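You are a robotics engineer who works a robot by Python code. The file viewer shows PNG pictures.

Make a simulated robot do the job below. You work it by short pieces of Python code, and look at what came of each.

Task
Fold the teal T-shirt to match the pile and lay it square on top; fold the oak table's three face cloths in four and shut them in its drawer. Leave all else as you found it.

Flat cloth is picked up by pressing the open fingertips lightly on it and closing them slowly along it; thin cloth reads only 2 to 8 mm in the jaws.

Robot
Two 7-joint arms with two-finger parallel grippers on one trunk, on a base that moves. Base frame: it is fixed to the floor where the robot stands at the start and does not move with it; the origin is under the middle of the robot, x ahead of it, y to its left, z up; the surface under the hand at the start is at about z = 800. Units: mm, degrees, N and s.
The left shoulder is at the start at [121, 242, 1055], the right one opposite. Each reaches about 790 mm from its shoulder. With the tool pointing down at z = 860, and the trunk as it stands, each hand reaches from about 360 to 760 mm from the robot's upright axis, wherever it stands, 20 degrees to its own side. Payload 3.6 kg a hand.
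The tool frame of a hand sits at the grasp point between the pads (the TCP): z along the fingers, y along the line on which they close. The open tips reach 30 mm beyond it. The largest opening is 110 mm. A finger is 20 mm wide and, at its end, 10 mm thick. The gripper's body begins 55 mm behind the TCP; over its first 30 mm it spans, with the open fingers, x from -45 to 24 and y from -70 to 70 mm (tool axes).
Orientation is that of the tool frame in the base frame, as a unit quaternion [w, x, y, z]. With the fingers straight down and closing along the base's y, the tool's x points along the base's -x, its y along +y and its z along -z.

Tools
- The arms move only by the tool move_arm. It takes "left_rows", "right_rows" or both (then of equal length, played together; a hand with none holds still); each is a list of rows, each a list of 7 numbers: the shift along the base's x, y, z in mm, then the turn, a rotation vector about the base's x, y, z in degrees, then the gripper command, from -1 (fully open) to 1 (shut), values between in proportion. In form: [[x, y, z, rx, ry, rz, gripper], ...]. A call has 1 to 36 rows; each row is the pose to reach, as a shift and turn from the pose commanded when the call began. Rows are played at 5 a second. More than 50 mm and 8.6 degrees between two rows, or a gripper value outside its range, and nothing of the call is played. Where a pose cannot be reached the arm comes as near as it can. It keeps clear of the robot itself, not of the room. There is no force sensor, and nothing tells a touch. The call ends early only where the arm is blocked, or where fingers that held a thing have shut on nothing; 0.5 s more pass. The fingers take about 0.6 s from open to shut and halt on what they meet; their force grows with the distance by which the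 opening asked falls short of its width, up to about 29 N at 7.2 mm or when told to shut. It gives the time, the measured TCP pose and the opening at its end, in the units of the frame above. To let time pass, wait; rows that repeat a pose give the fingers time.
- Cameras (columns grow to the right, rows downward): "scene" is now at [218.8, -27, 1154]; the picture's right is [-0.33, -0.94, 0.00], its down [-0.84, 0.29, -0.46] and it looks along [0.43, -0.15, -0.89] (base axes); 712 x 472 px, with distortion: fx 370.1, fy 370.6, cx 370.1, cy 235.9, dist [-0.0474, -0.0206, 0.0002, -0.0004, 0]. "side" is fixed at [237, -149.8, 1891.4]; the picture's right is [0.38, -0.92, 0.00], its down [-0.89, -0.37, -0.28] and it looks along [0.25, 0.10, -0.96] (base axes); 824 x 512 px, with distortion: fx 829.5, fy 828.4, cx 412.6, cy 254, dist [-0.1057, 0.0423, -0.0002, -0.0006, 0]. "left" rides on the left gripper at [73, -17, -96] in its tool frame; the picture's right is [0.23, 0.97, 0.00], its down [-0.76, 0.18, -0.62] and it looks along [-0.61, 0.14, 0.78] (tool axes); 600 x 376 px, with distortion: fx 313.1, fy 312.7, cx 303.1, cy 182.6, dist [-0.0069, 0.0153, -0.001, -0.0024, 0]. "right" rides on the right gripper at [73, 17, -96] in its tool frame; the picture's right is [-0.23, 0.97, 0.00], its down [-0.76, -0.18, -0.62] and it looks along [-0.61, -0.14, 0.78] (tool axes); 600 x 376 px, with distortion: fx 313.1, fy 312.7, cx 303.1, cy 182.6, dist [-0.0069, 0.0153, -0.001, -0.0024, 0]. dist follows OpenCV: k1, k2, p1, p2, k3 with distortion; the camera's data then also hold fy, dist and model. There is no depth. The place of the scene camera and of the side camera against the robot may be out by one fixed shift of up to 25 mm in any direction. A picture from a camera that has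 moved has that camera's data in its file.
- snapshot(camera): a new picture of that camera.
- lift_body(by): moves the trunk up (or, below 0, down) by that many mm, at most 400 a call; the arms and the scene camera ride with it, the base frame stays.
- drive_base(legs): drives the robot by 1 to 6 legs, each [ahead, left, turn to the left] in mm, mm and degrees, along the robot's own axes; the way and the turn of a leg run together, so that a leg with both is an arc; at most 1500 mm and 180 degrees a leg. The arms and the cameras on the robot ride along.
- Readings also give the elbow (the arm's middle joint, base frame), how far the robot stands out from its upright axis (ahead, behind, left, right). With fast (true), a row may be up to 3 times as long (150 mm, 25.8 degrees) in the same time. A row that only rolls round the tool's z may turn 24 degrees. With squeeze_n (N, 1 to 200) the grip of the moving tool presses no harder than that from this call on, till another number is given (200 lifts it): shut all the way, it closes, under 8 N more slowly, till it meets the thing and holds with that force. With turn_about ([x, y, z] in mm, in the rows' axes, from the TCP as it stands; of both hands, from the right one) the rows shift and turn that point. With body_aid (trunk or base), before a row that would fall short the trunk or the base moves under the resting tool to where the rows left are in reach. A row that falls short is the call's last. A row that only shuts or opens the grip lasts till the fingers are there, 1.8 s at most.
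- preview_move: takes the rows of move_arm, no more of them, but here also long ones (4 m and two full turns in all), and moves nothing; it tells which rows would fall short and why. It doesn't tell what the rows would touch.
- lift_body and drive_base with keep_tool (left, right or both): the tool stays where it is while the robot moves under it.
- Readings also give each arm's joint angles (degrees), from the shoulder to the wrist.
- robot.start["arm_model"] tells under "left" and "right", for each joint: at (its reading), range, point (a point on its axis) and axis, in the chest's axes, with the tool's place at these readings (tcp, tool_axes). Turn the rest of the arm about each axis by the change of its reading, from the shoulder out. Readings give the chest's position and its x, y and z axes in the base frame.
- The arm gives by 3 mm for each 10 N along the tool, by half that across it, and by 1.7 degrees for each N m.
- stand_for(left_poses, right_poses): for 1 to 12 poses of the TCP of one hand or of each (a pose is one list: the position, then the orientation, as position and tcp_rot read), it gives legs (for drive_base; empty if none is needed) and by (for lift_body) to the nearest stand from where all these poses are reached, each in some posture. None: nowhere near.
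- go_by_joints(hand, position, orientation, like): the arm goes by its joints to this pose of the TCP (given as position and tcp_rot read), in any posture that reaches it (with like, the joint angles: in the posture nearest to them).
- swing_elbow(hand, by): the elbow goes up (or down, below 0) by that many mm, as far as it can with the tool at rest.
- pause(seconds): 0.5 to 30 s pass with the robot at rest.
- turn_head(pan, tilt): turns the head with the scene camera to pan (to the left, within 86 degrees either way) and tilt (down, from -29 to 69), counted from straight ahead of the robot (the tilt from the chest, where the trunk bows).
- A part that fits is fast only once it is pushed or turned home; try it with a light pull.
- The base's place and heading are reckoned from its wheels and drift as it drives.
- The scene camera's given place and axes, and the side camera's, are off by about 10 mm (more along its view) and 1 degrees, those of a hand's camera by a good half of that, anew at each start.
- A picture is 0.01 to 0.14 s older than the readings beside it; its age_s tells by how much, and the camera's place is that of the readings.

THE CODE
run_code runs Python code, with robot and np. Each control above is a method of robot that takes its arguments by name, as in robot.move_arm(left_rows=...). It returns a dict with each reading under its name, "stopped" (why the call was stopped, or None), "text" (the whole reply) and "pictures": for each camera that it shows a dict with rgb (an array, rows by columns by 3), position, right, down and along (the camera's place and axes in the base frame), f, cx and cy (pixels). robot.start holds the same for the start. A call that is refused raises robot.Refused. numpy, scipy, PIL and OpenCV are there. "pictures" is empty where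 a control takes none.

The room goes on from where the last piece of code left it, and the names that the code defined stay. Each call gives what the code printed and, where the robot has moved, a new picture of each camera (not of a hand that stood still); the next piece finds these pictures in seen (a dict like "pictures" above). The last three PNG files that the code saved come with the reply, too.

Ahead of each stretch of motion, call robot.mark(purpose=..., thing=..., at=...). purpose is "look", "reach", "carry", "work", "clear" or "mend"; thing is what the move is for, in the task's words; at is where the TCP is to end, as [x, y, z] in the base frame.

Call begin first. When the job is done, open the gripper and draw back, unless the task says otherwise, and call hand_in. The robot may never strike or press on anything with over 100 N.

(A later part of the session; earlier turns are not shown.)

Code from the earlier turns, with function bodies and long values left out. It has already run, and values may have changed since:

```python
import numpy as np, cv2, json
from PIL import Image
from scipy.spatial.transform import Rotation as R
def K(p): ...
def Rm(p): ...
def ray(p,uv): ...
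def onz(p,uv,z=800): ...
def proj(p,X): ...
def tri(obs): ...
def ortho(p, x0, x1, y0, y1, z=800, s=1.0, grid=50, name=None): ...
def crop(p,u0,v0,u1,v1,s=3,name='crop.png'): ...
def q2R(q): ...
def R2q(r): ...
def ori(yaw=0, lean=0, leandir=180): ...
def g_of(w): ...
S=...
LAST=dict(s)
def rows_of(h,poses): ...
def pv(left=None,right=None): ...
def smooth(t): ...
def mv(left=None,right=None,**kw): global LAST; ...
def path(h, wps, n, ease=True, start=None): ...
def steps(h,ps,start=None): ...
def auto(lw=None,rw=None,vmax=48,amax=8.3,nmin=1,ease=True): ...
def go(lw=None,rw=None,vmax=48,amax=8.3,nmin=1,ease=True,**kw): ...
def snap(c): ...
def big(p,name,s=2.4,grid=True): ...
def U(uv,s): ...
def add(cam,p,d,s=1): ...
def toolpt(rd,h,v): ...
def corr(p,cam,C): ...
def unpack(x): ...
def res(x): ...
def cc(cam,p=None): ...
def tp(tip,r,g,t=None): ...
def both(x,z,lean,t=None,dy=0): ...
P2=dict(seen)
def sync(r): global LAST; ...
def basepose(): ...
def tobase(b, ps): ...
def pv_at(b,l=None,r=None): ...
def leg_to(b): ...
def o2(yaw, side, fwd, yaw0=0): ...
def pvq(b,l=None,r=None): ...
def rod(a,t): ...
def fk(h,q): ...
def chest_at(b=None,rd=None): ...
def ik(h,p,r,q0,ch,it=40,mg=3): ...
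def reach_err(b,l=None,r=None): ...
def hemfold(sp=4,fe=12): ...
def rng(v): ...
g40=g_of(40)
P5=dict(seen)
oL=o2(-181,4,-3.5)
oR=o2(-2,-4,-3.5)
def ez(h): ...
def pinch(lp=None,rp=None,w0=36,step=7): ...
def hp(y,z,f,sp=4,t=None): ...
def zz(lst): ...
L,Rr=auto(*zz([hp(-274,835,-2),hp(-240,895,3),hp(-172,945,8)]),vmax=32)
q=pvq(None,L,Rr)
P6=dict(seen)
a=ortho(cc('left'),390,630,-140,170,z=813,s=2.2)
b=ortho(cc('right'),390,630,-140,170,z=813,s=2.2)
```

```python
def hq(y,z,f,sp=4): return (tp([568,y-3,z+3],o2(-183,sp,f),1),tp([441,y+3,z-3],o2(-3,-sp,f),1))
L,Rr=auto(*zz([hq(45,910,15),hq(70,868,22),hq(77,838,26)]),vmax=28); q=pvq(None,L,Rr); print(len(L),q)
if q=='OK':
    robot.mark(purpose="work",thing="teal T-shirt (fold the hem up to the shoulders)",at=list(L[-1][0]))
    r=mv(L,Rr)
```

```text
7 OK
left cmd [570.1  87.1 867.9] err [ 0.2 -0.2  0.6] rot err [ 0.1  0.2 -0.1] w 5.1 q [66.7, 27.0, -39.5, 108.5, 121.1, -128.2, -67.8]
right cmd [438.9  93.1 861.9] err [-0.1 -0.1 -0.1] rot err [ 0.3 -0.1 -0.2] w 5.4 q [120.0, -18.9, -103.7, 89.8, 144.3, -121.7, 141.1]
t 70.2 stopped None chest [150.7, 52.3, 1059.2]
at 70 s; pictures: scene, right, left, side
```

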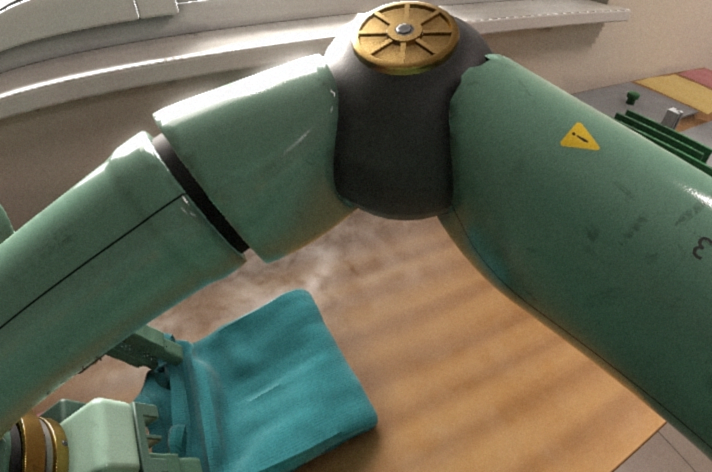

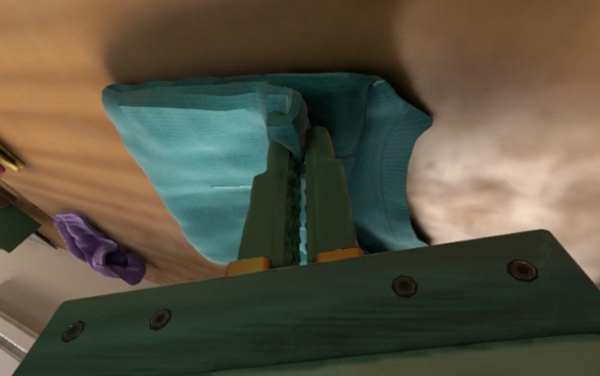

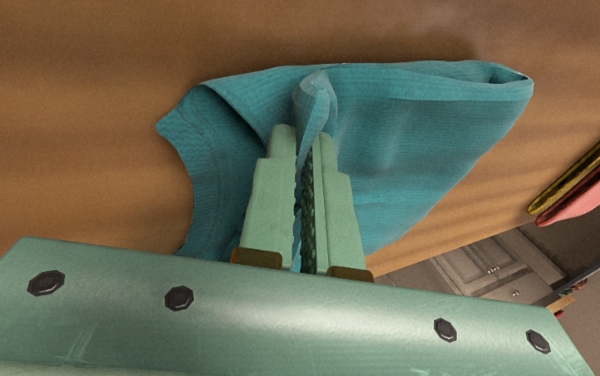

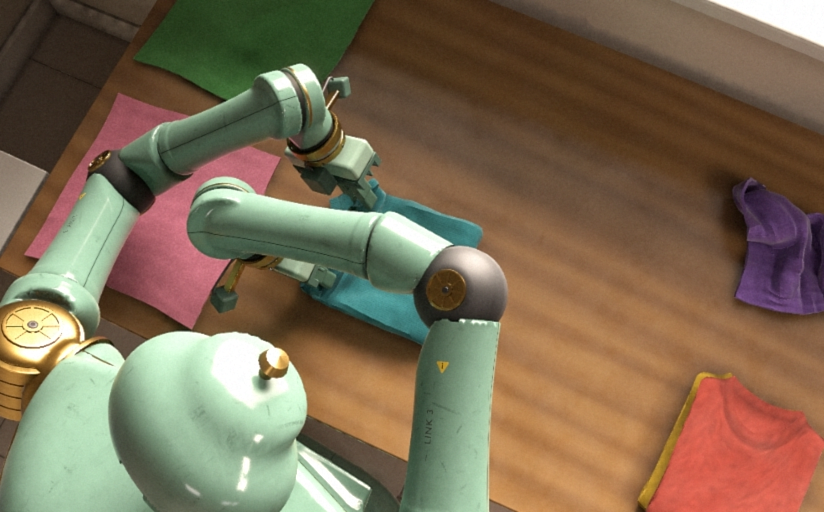

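```python
robot.mark(purpose="clear",thing="teal T-shirt",at=[570,105,900])
g26=g_of(26); g60=g_of(60)
r=mv([(S['left']['p'],S['left']['r'],g26)],[(S['right']['p'],S['right']['r'],g26)])
def hq(y,z,f,g,sp=4): return (tp([568,y-3,z+3],o2(-183,sp,f),g),tp([441,y+3,z-3],o2(-3,-sp,f),g))
L,Rr=auto(*zz([hq(94,848,20,g26),hq(100,872,8,g60)]),vmax=20); q=pvq(None,L,Rr); print(len(L),q)
if q=='OK': r=mv(L,Rr)
a=ortho(cc('left',snap('left')),390,630,-140,170,z=820,s=2.2)
b=ortho(cc('right',snap('right')),390,630,-140,170,z=820,s=2.2)
Image.fromarray((255*(np.hstack([a,b])/255.)**.8).astype(np.uint8)).save('a.png')
```

```text
left cmd [570.1  87.1 867.9] err [-0.3 -0.1  0.1] rot err [-0.2 -0.2 -0.2] w 26.2 q [66.3, 27.0, -39.2, 108.9, 120.6, -128.1, -68.1]
right cmd [438.9  93.1 861.9] err [-0.4 -0.  -0.3] rot err [ 0.   0.2 -0.2] w 26.2 q [120.1, -19.2, -103.9, 89.4, 144.9, -122.0, 141.0]
t 70.8 stopped None chest [150.8, 52.4, 1059.2]
3 OK
left cmd [570.1 101.2 904.6] err [ 0.2 -0.1  0.2] rot err [0.2 0.1 0.2] w 59.5 q [88.4, 29.0, -59.2, 104.3, 137.2, -137.6, -51.8]
right cmd [438.9 107.2 898.6] err [-0.3 -0.4 -0.3] rot err [-0.   0.2  0.1] w 59.5 q [116.4, -9.0, -91.5, 98.8, 134.7, -115.2, 139.9]
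t 72.0 stopped None chest [150.9, 52.5, 1058.8]
at 72 s; pictures: scene, right, left, side, a.png
```

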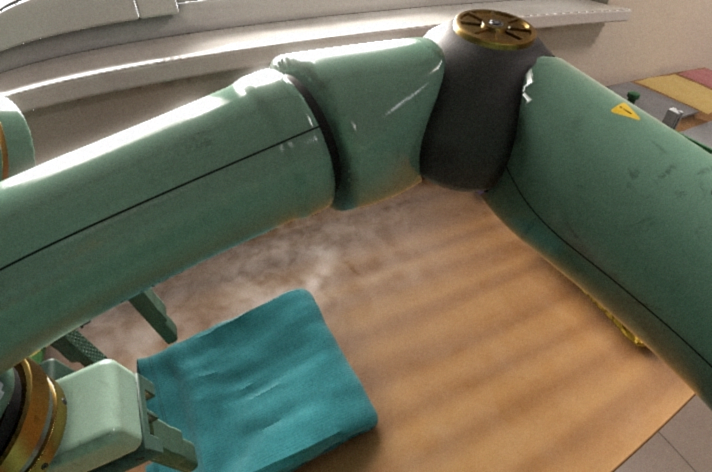

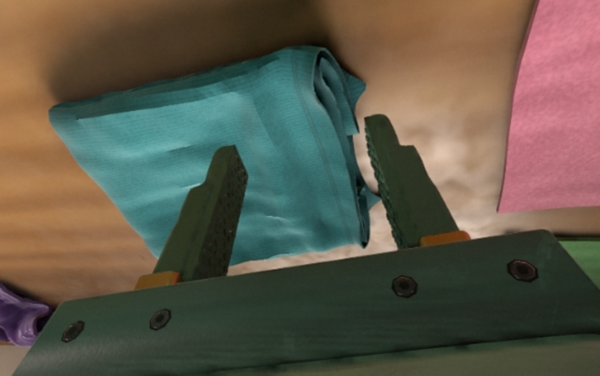

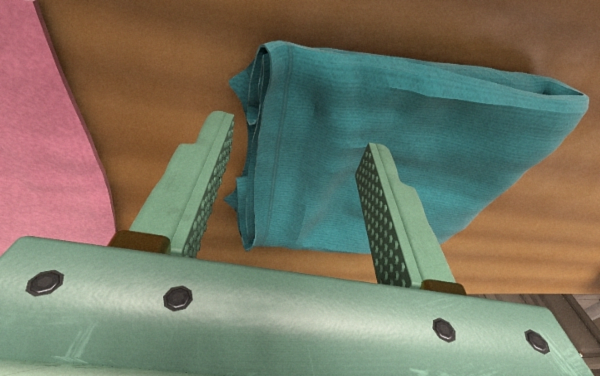

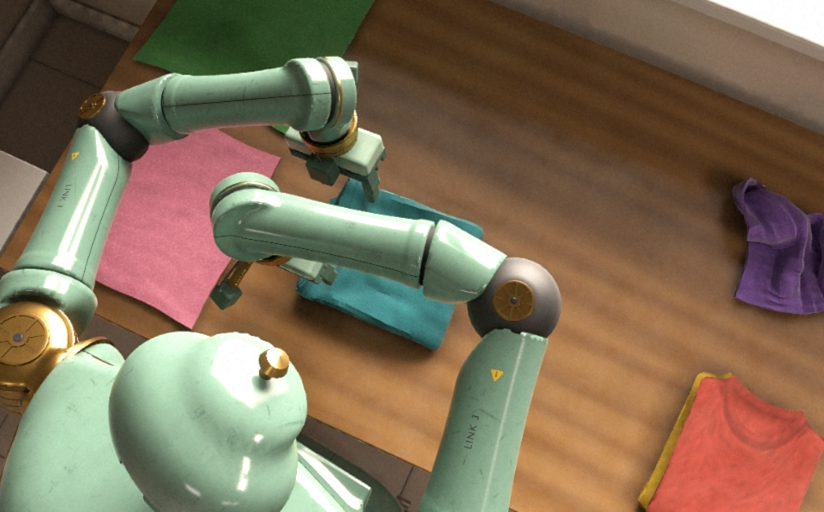

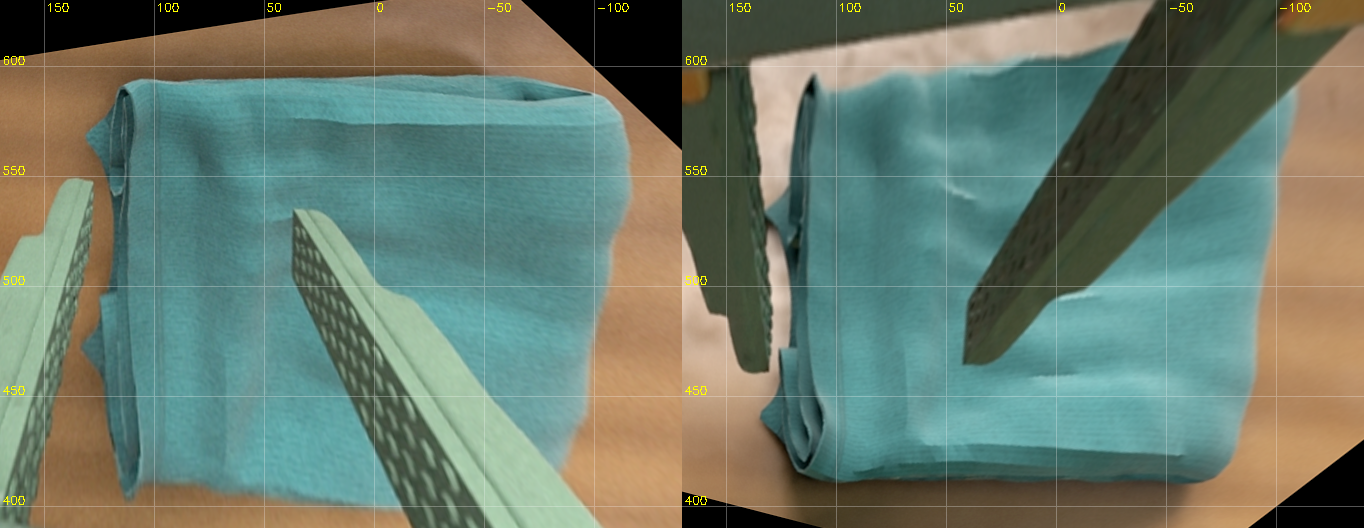

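```python
P7=dict(seen)
g72=g_of(72)
def hs(z,f,g,t=None): return (tp([571,92,z+6],o2(-183,4,f),g,t),tp([442,95,z],o2(-3,-4,f),g,t))
robot.mark(purpose="reach",thing="teal T-shirt (folded, at both shoulders)",at=[573,95,838])
L,Rr=auto(*zz([hs(835,5.5,g72,.5),hs(802.8,5,g72,1)]),nmin=5); q=pvq(None,L,Rr); print(q)
r=mv(L,Rr); print(ez('left'),ez('right'))
```

```text
OK
left cmd [573.1  94.6 838.6] err [-0.5 -0.5  1.9] rot err [-0.2 -0.1  0.3] w 71.7 q [78.7, 25.8, -58.4, 102.3, 126.0, -138.2, -55.0]
right cmd [439.9  97.6 832.6] err [-0.5 -0.5  2.1] rot err [-0.2  0.   0.1] w 71.7 q [105.9, -5.9, -95.2, 102.2, 121.3, -110.8, 138.8]
t 73.5 stopped None chest [150.0, 52.7, 1060.5]
1.8869594637271803 2.0869594637272257
at 74 s; pictures: scene, right, left, side
```

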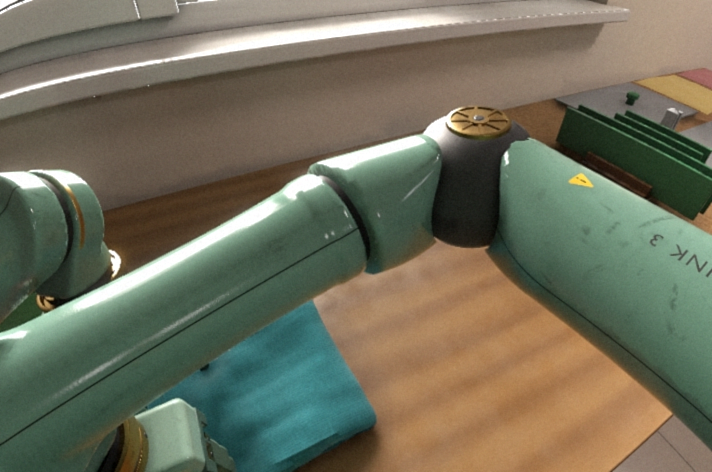

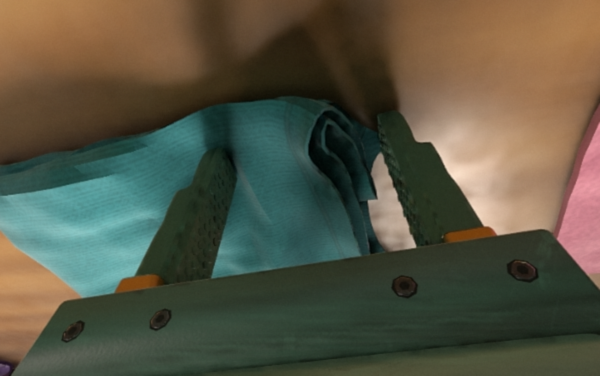

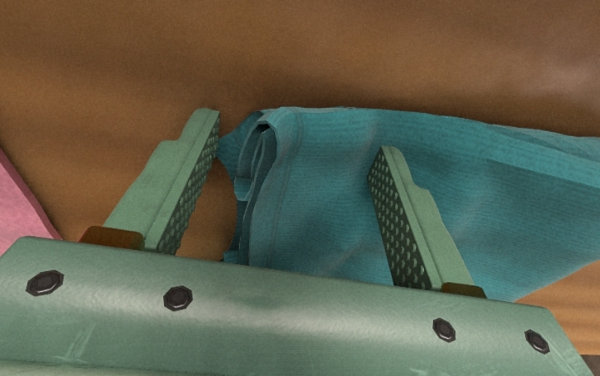

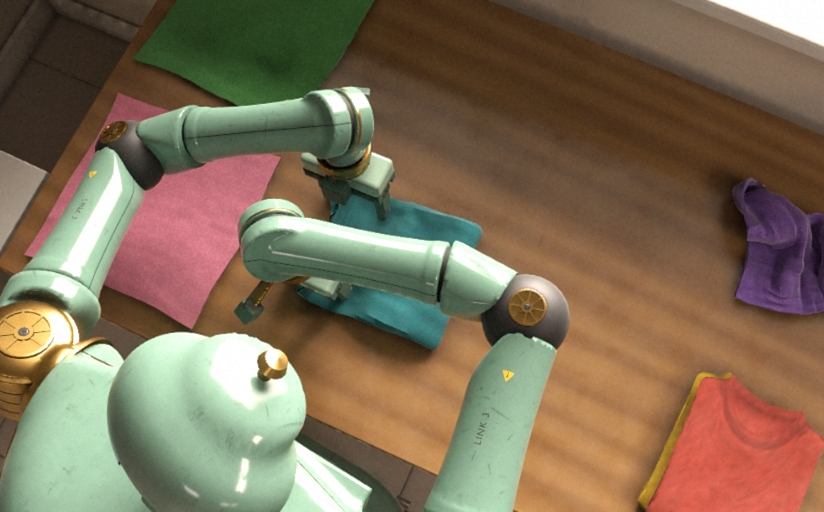

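```python
rows=[]
for i,(w,f) in enumerate(zip([65,58,51,44,37,30,23,15,0],[5.2,5.6,6,6.6,7.3,8.2,9.2,10,10])):
    dy=-(72-max(w,14))/2*0.8
    rows.append((tp([571,92+dy,808.6],o2(-183,4,f),g_of(w)),tp([442,95+dy,802.6],o2(-3,-4,f),g_of(w))))
rows.append(rows[-1])
r=mv(*zz(rows))
a=snap('left')['rgb'][60:280,180:440]; b=snap('right')['rgb'][60:280,180:440]
Image.fromarray((255*(cv2.resize(np.hstack([a,b]),None,fx=3,fy=3,interpolation=cv2.INTER_CUBIC)/255.)**.7).astype(np.uint8)).save('a.png')
```

```text
left cmd [573.1  74.  838.1] err [-1.3 -0.3  3.9] rot err [-0.2 -0.1 -0.1] w 9.2 q [75.8, 23.4, -54.7, 101.9, 122.2, -135.2, -58.3]
right cmd [439.9  77.  832.1] err [-0.8  0.9  4.1] rot err [ 0.2 -0.3  0.2] w 8.8 q [109.0, -5.4, -97.7, 103.3, 124.8, -112.5, 139.7]
t 76.0 stopped None chest [149.6, 52.9, 1060.4]
at 76 s; pictures: scene, right, left, side, a.png
```

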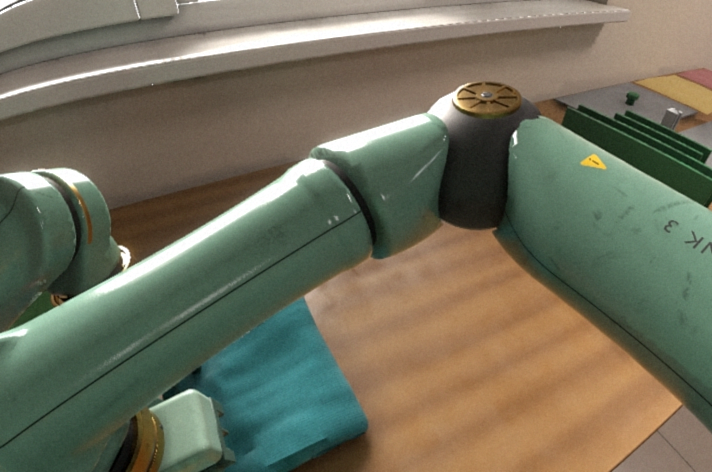

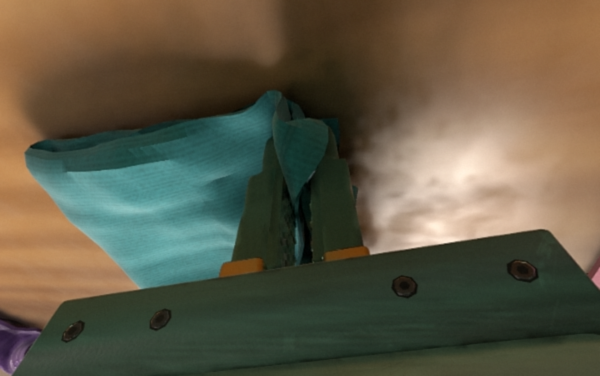

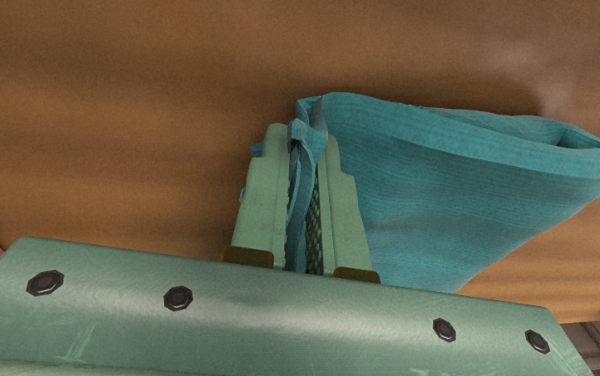

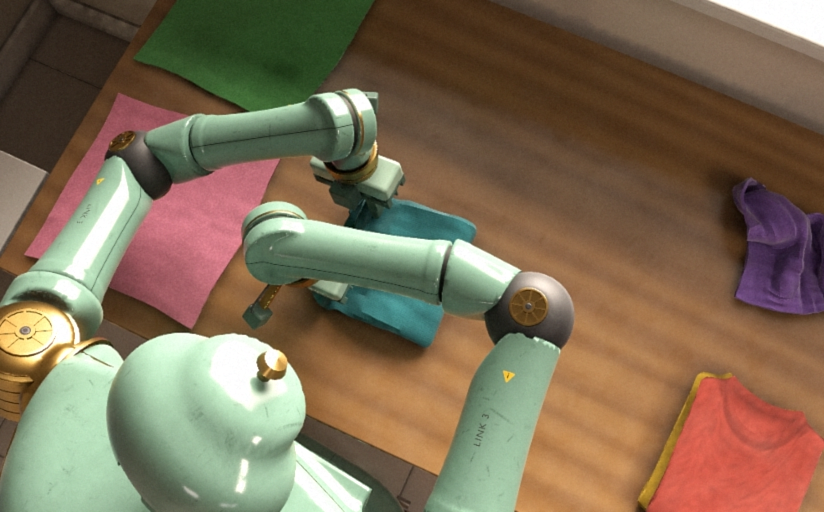

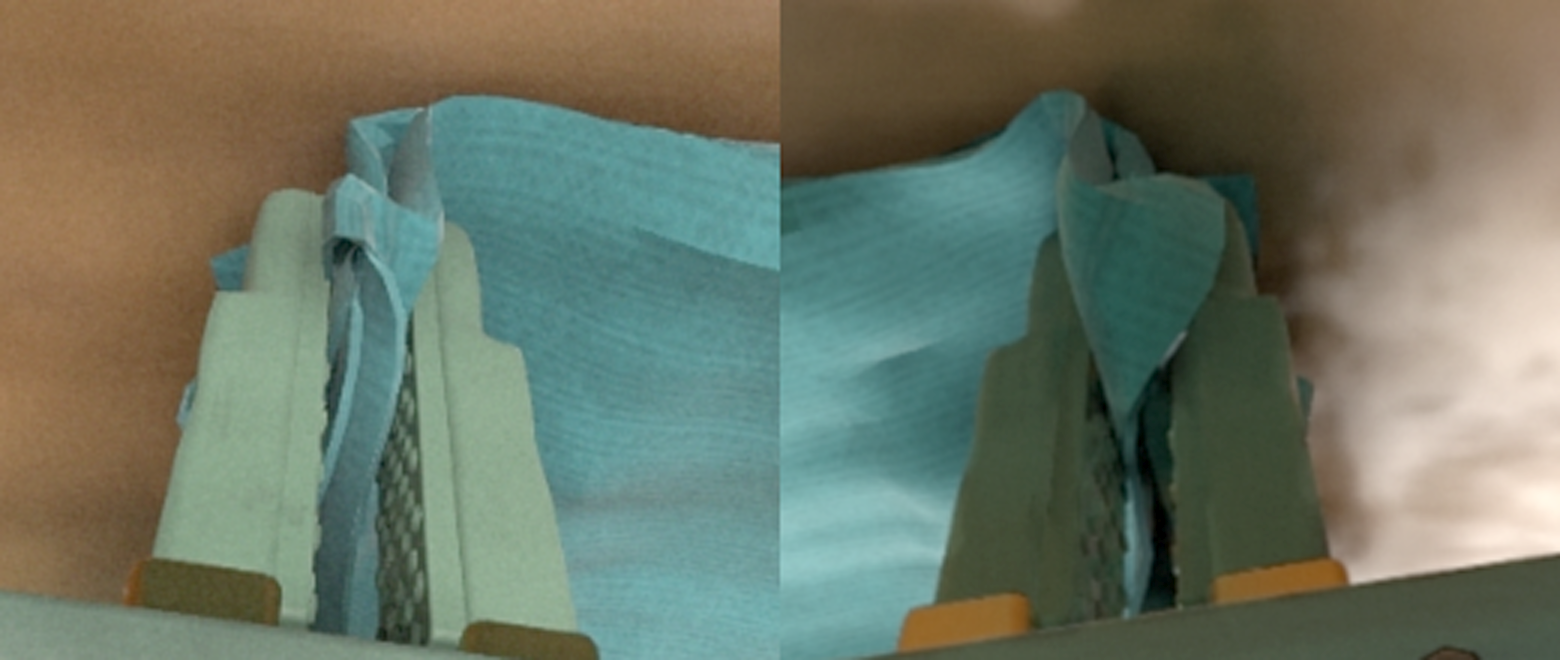

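```python
robot.mark(purpose="carry",thing="teal T-shirt (to the pile)",at=[530,-510,880])
def ht(y,z,f,t=None): return (tp([571,y-1.5,z+3],o2(-183,4,f),1,t),tp([442,y+1.5,z-3],o2(-3,-4,f),1,t))
L,Rr=auto(*zz([ht(68,840,10),ht(50,895,8)]),vmax=25); q=pvq(None,L,Rr); print(q)
r=mv(L,Rr)
```

```text
OK
left cmd [573.1  52.7 927.6] err [-0.8 -0.5  0.1] rot err [ 0.1  0.2 -0.1] w 8.8 q [94.1, 20.9, -61.9, 97.4, 138.1, -137.0, -49.8]
right cmd [439.9  55.7 921.6] err [-0.5 -0.1  0.5] rot err [-0.1  0.1 -0.3] w 8.2 q [120.3, 0.4, -90.6, 107.6, 138.5, -115.3, 139.6]
t 77.7 stopped None chest [151.4, 52.3, 1058.5]
at 78 s; pictures: scene, right, left, side
```

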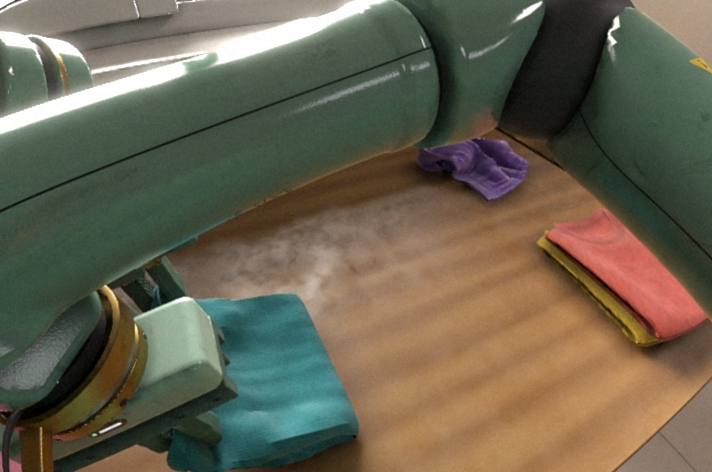

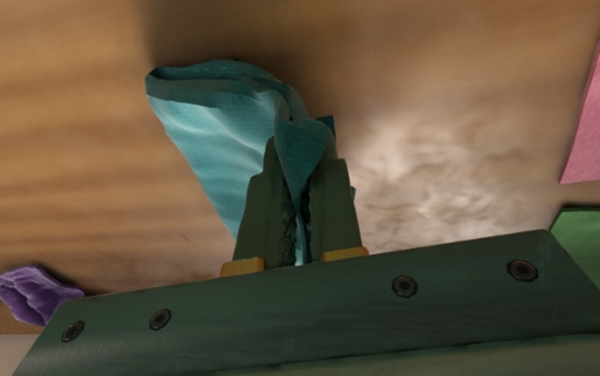

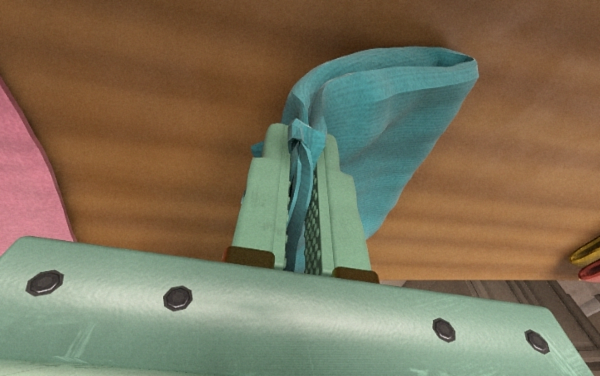

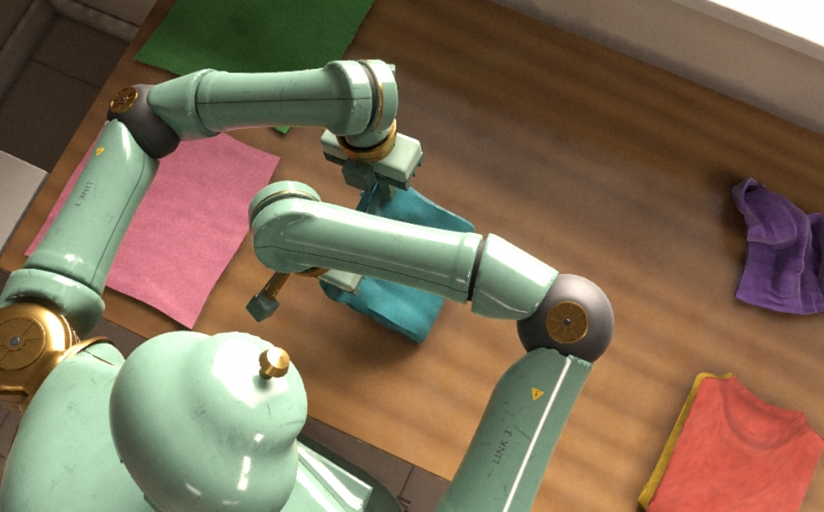

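```python
print(S['left']['p'], S['right']['p'], basepose())
def crops(lst,name,s=4,gam=.85):
    ims=[]
    for p,(u0,v0,u1,v1) in lst:
        im=cv2.resize(p['rgb'][v0:v1,u0:u1],None,fx=s,fy=s,interpolation=cv2.INTER_CUBIC)
        im=np.ascontiguousarray((255*(im/255.)**gam).astype(np.uint8))
        for u in range((u0//20+1)*20,u1,20):
            X=int((u-u0+.5)*s); cv2.line(im,(X,0),(X,8),(255,255,0),1); cv2.putText(im,str(u),(X-12,20),0,.38,(255,255,0),1)
        for v in range((v0//20+1)*20,v1,20):
            Y=int((v-v0+.5)*s); cv2.line(im,(0,Y),(8,Y),(255,255,0),1); cv2.putText(im,str(v),(10,Y+4),0,.38,(255,255,0),1)
        ims.append(im)
    H=max(i.shape[0] for i in ims)
    Image.fromarray(np.hstack([np.pad(i,((0,H-i.shape[0]),(0,4),(0,0))) for i in ims])).save(name)
for z in (830,840,850):
    a=ortho(cc('side',P6['side']),270,560,-640,-360,z=z,s=1.6)
    b=ortho(cc('scene',P5['scene']),270,560,-640,-360,z=z,s=1.6)
    c=ortho(cc('scene',P2['scene']),270,560,-640,-360,z=z,s=1.6)
    Image.fromarray(np.hstack([a,b,c])).save('z%d.png'%z)
```

```text
[573.093  52.665 927.636] [439.907  55.665 921.636] [52.  69.4 -8.4]
at 78 s; pictures: z830.png, z840.png, z850.png
```

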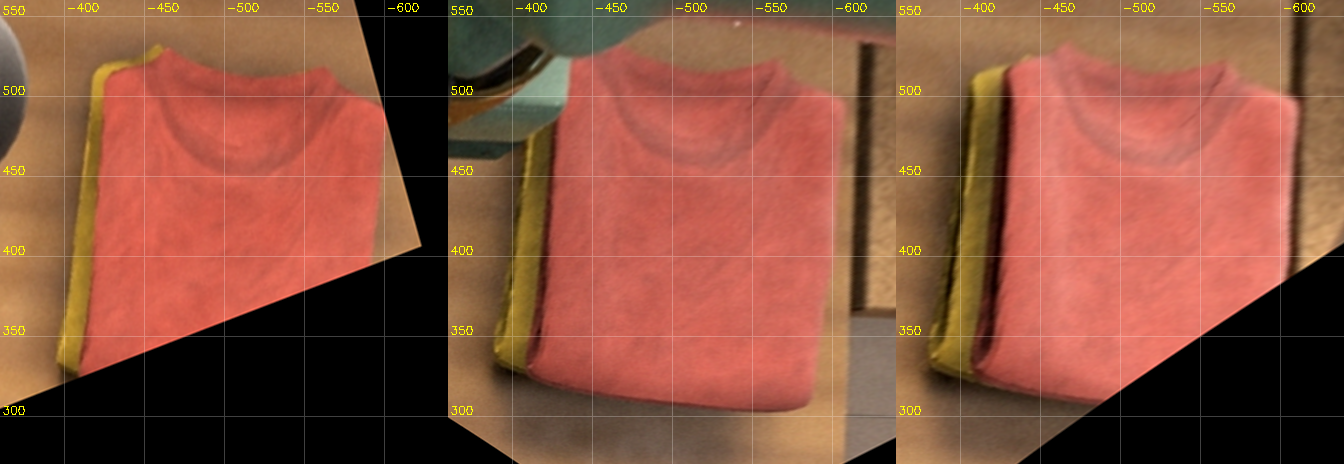

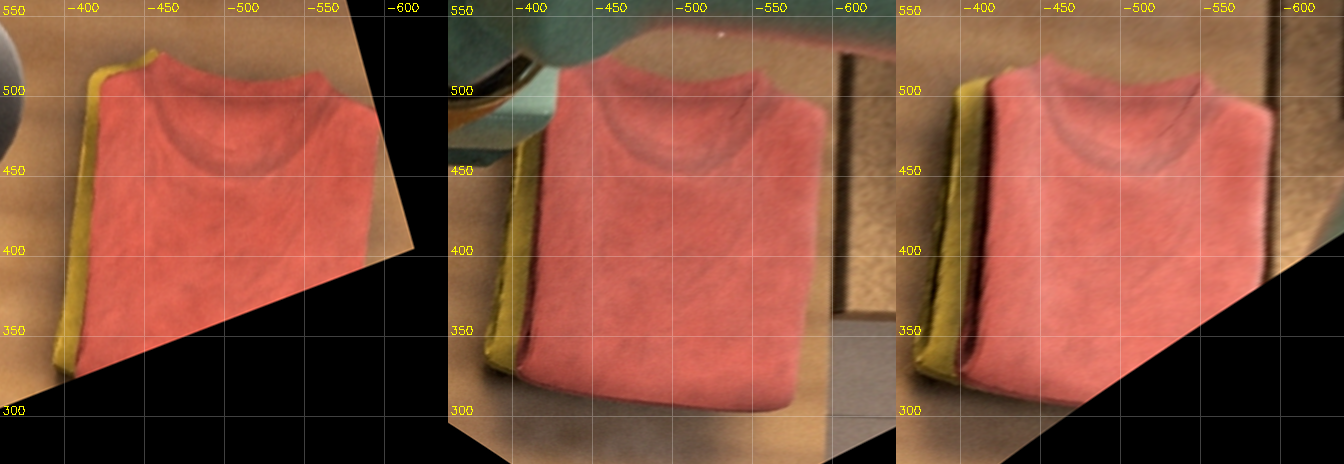

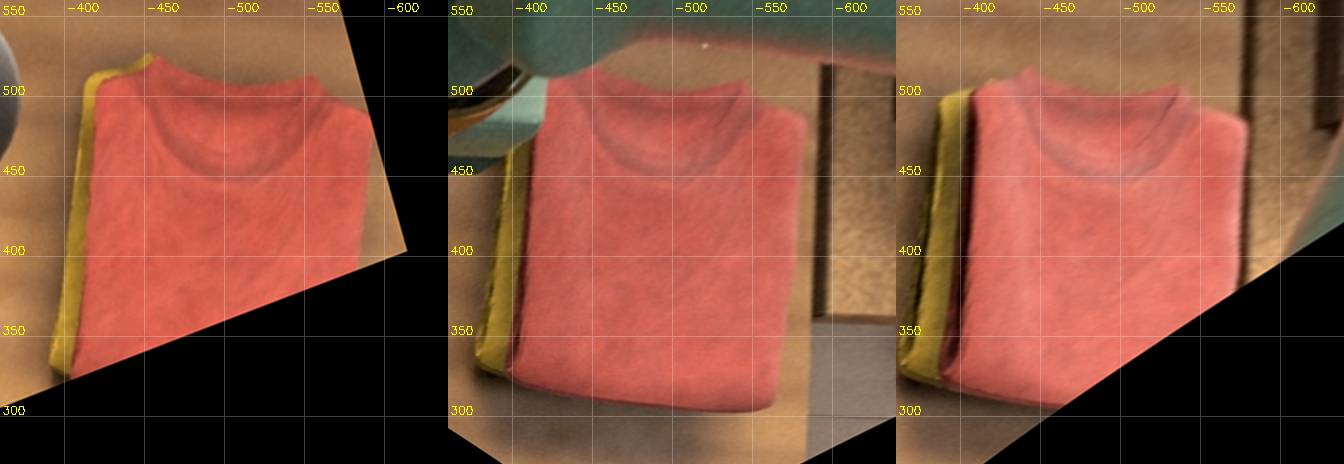

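```python
def pair(c,D,f,g=1,t=None,dz=3):
    Rz=R.from_euler('z',D,degrees=True); c=np.array(c,float)
    return (tp(c+Rz.apply([64.5,-1.5,dz]),Rz*o2(-183,4,f),g,t),tp(c+Rz.apply([-64.5,1.5,-dz]),Rz*o2(-3,-4,f),g,t))
def along(s_,z,lat=0,o=(306,-486),a=-6):
    a=np.radians(a); return [o[0]+s_*np.cos(a)-lat*np.sin(a),o[1]+s_*np.sin(a)+lat*np.cos(a),z]
bp=[-90,-444,-6]
D=85.3
lay=zz([pair(along(0,1012),D,8),pair(along(12,990),D,4),pair(along(60,960),D,-5),pair(along(115,915),D,-15),pair(along(150,865),D,-22)])
print(reach_err(bp,*lay), pvq(bp,*lay))
c0=basepose(); Rb=R.from_euler('z',c0[2]-bp[2],degrees=True)
top=Rb.apply(np.array(along(0,1012))-[bp[0],bp[1],0])+[c0[0],c0[1],0]; Dt=D+c0[2]-bp[2]; print(top,Dt)
wps=[pair([503,15,960],4,6,t=.2),pair([490,5,1000],22,5,t=.4),pair([470,8,1012],50,6,t=.65),pair(top,Dt,8,t=1)]
Lc,Rc=auto(*zz(wps),vmax=30,amax=7); print(len(Lc),pvq(None,Lc,Rc))
print([round(np.linalg.norm((a[0]+a[1].apply([0,0,30]))-(b[0]+b[1].apply([0,0,30]))),1) for a,b in zip(Lc,Rc)])
# floor behind the robot, from the left hand's earlier picture
print(onz(cc('left',P5['left']),[(590,372)],0), onz(cc('left',P6['left']),[(400,262),(560,262),(480,285)],0))
```

```text
[np.float64(0.4548788859108471), np.float64(0.4847932476254037)] OK
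[ 445.894   10.854 1012.   ] 82.89999999999999
20 OK
[np.float64(129.3), np.float64(129.4), np.float64(129.3), np.float64(129.2), np.float64(129.2), np.float64(129.4), np.float64(129.7), np.float64(129.6), np.float64(128.4), np.float64(127.9), np.float64(128.5), np.float64(129.3), np.float64(128.9), np.float64(128.8), np.float64(129.0), np.float64(129.3), np.float64(129.6), np.float64(129.6), np.float64(129.5), np.float64(129.2)]
[[-1981.45  -3487.721    -0.   ]] [[-1067.642 -1141.762     0.   ]
 [-1058.997 -2534.184     0.   ]
 [-1420.121 -2039.327     0.   ]]
at 78 s; pictures: scene, side
```

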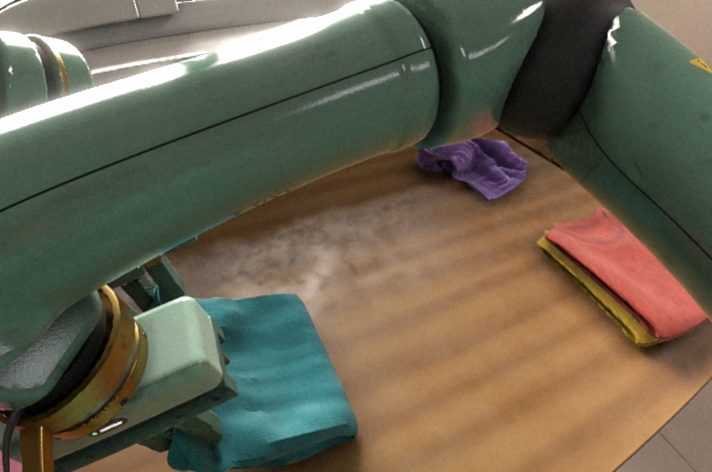

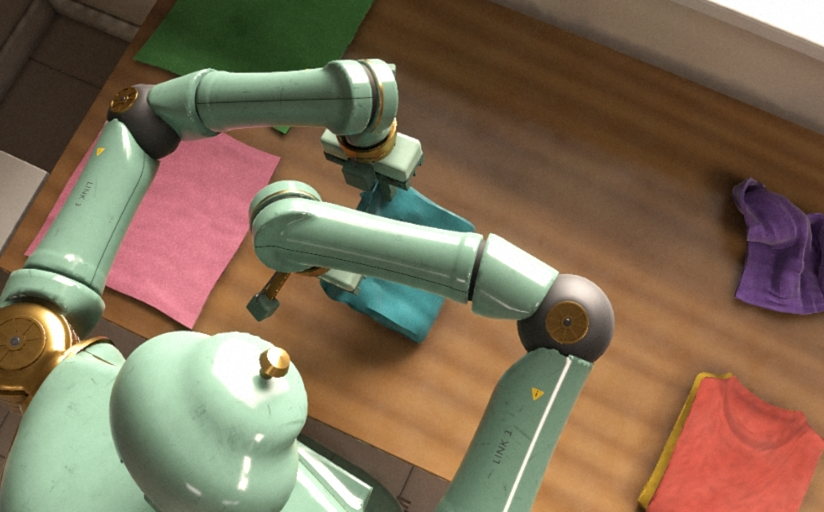

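```python
robot.mark(purpose="carry",thing="teal T-shirt (to the pile)",at=[470,-440,895])
r=mv(Lc,Rc)
if not r['stopped'] and r['left_width']>6.5 and r['right_width']>6.5:
    r=robot.drive_base(legs=[leg_to(bp)]); sync(r)
    r=robot.turn_head(pan=0,tilt=45); LAST=r
    print(r['left_width'],r['right_width'])
```

```text
left cmd [ 451.5   77.3 1044.6] err [-0.3 -0.6  0.4] rot err [-0.2 -0.2 -0.4] w 8.2 q [138.4, 29.3, -85.9, 121.4, 149.6, -107.1, 35.3]
right cmd [ 432.   -54.5 1038.6] err [-0.6 -0.6 -0.3] rot err [ 0.  -0.1 -0. ] w 8.2 q [119.0, 25.2, -66.7, 122.1, 155.3, -132.3, 60.9]
t 82.7 stopped None chest [150.5, 52.3, 1059.7]
base [-93.4, -433.0, -5.2] L [309.2, -404.4, 1044.6] R [296.6, -536.5, 1038.7] chest [10.2, -443.5, 1059.7] stopped None
8.2 8.2
at 88 s; pictures: scene, right, left, side
```

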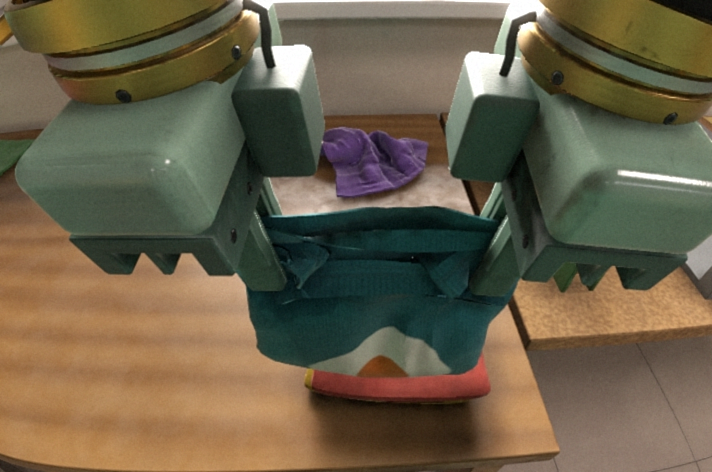

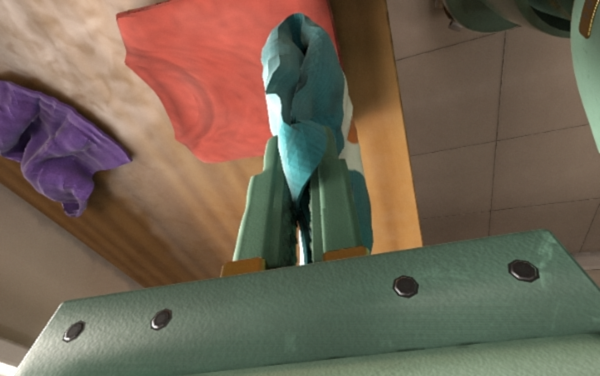

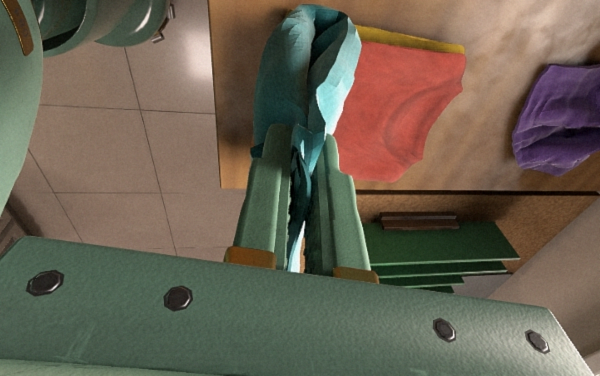

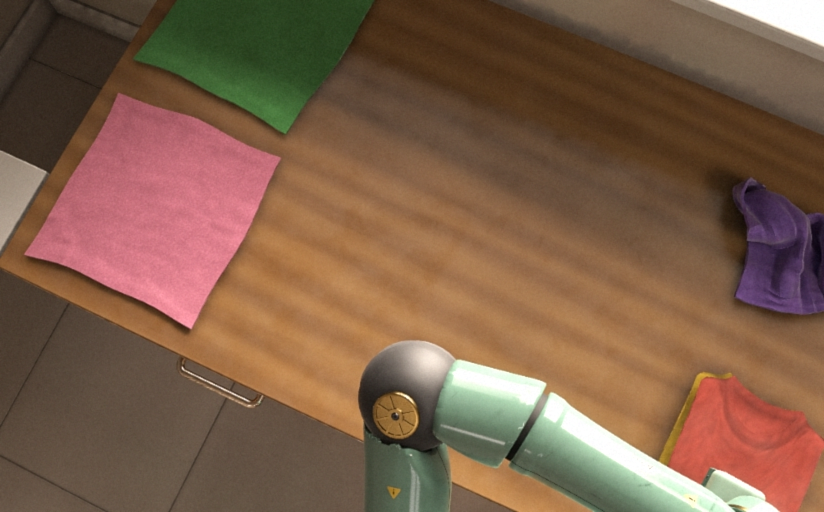

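```python
P8=dict(seen)
a=ortho(cc('left'),230,570,-640,-360,z=838,s=1.7)
b=ortho(cc('right'),230,570,-640,-360,z=838,s=1.7)
c=ortho(cc('scene'),230,570,-640,-360,z=838,s=1.7)
Image.fromarray(np.hstack([a,b,c])).save('a.png')
crops([(seen['left'],(220,0,480,200))],'b.png',4)
crops([(seen['scene'],(220,180,540,420))],'c.png',4)
```

```text
at 88 s; pictures: a.png, b.png, c.png
```

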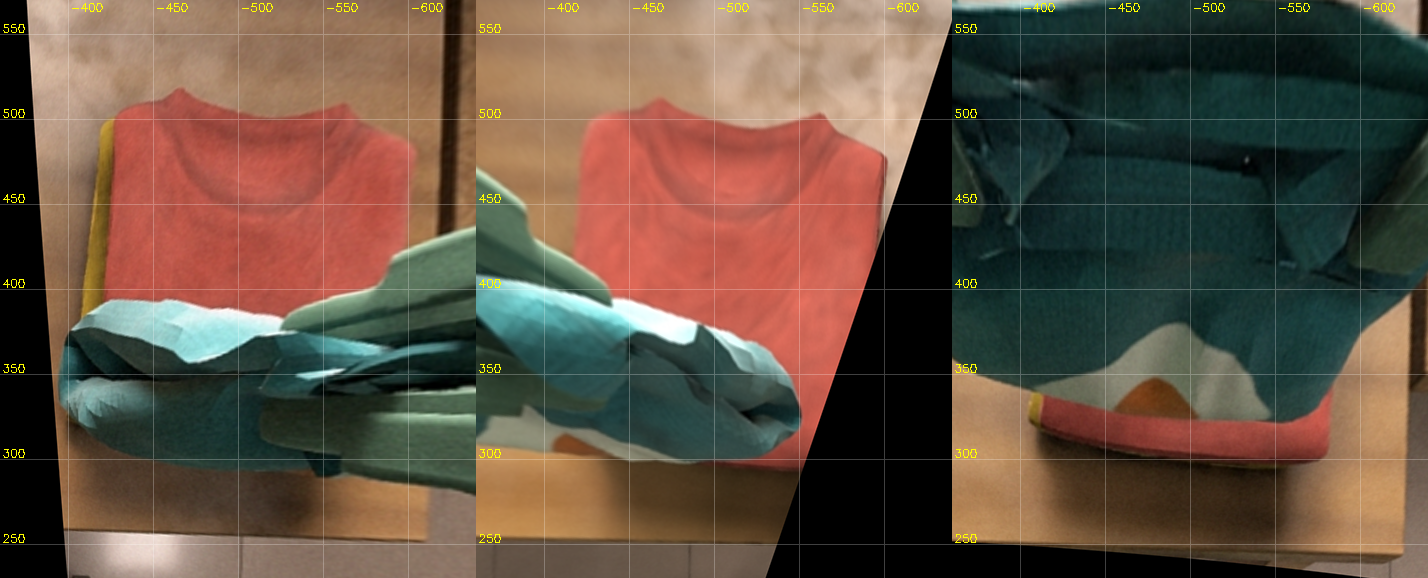

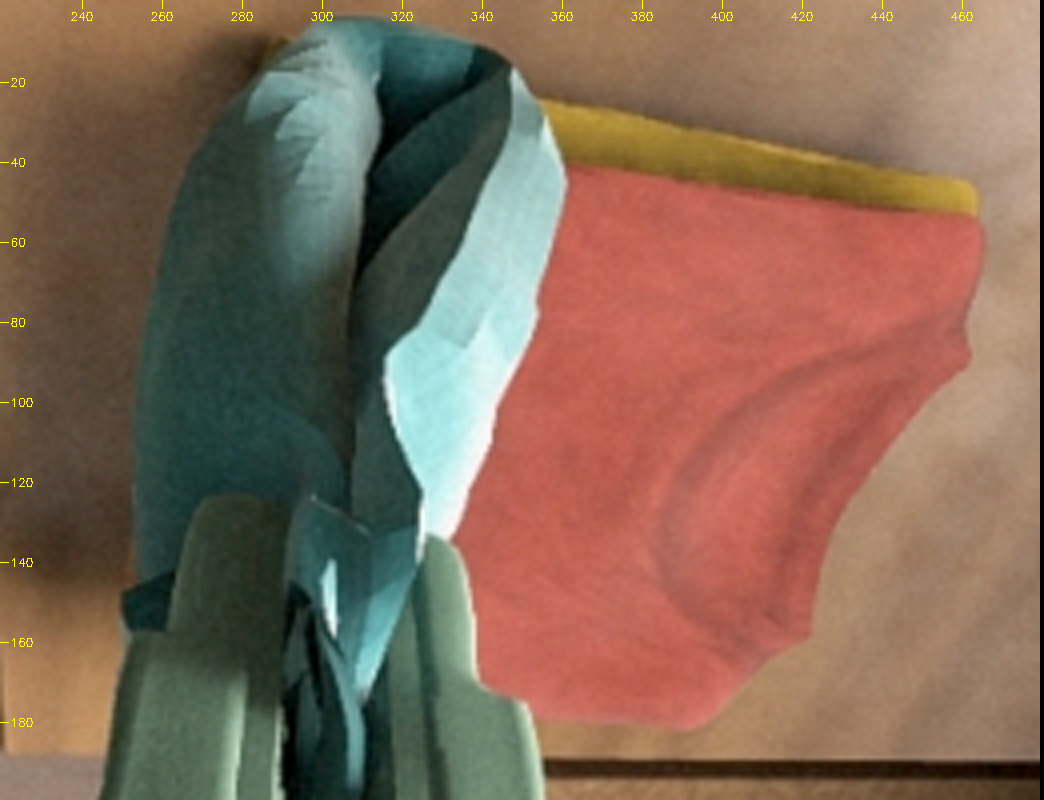

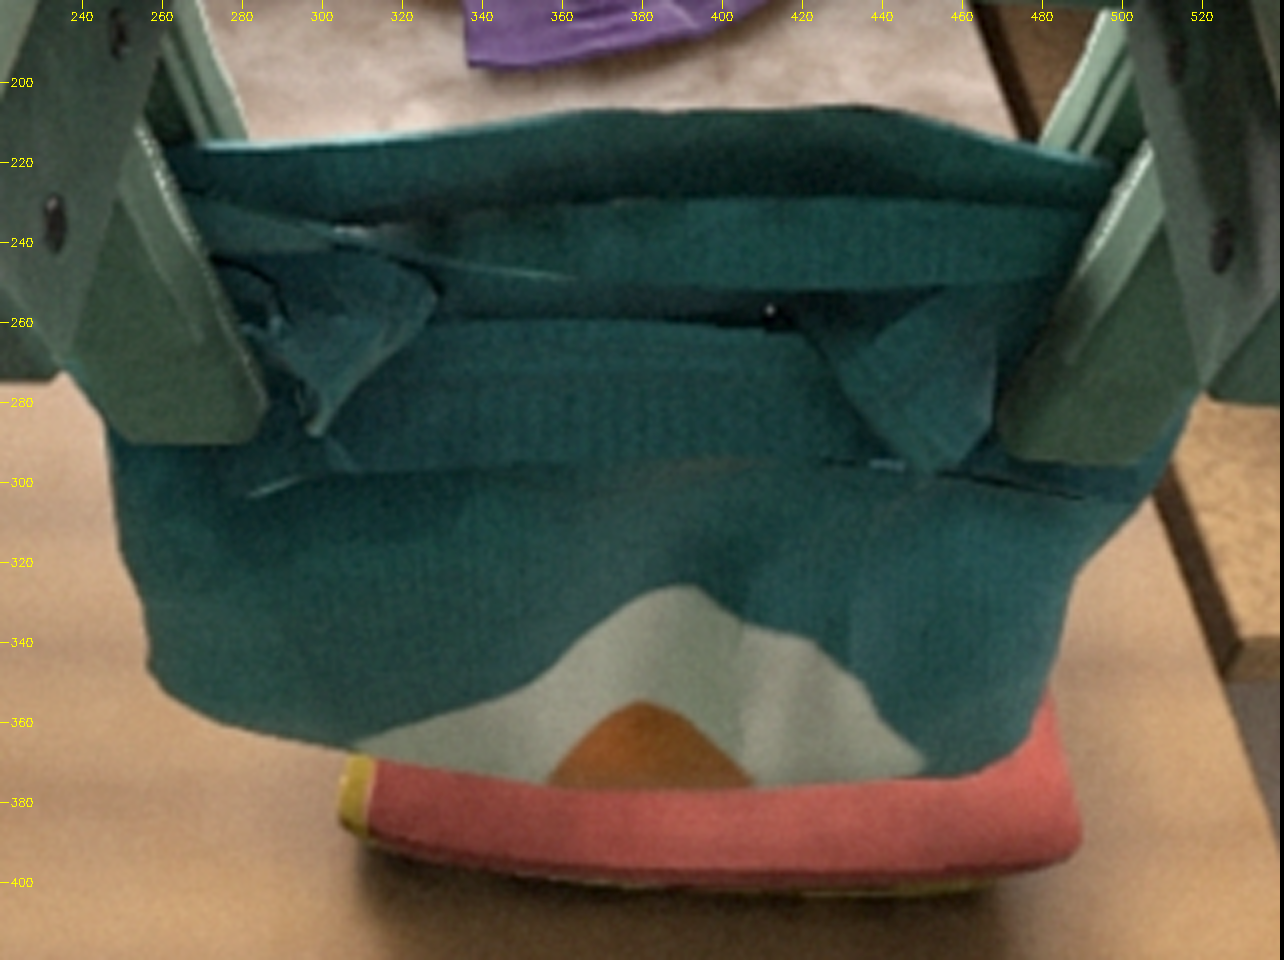

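```python
def al(s_,z,lat=0): return along(s_,z,lat,o=(298,-489.5),a=-5.7)
D=85.6
L,Rr=auto(*zz([pair(al(10,1005),D,-6),pair(al(28,980),D,-17)]),vmax=14,amax=5); q=pvq(None,L,Rr); print(len(L),q)
if q=='OK':
    robot.mark(purpose="carry",thing="teal T-shirt (lay on the pile)",at=[460,-440,895])
    r=mv(L,Rr)
```

```text
7 left : row 7 (row 7: joint 5 at its end (1 is at the shoulder); short by 10.0 mm and 3.0 degrees | right : row 6, 7 (row 6: joint 5 at its end (1 is at the shoulder); short by 6.0 mm and 2.0 degrees
at 88 s; pictures: scene, side
```

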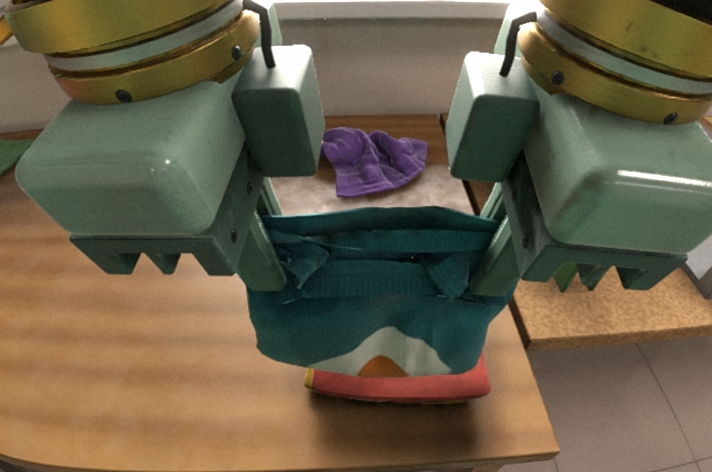

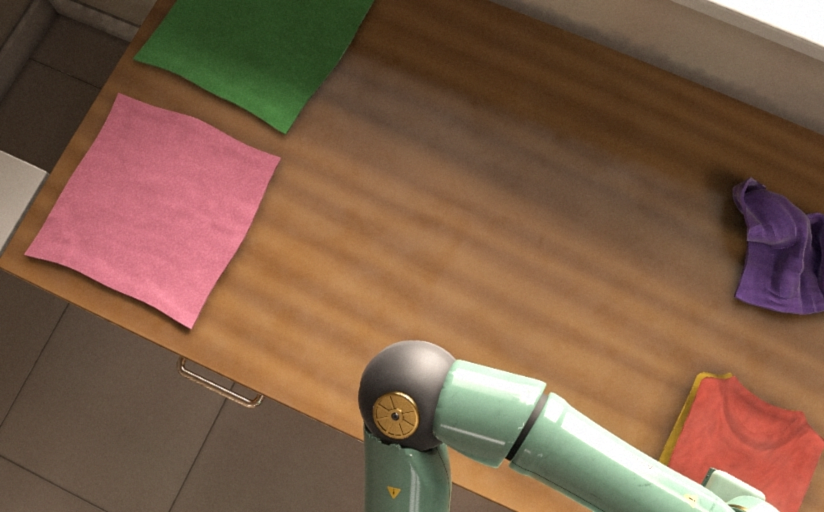

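```python
for f1,f2,f3,f4 in ((-8,-12,-16,-22),(-10,-12,-14,-18),(-6,-8,-12,-16),(-10,-16,-22,-26)):
    w=[pair(al(5,1003),D,f1*.3),pair(al(20,980),D,f1),pair(al(80,940),D,f2),pair(al(128,897),D,f3),pair(al(150,865),D,f4)]
    L,Rr=auto(*zz(w),vmax=22,amax=5); print(f1,f2,f3,f4,len(L),pvq(None,L,Rr))
```

```text
-8 -12 -16 -22 17 OK
-10 -12 -14 -18 17 OK
-6 -8 -12 -16 16 OK
-10 -16 -22 -26 18 OK
at 88 s; pictures: scene, side
```

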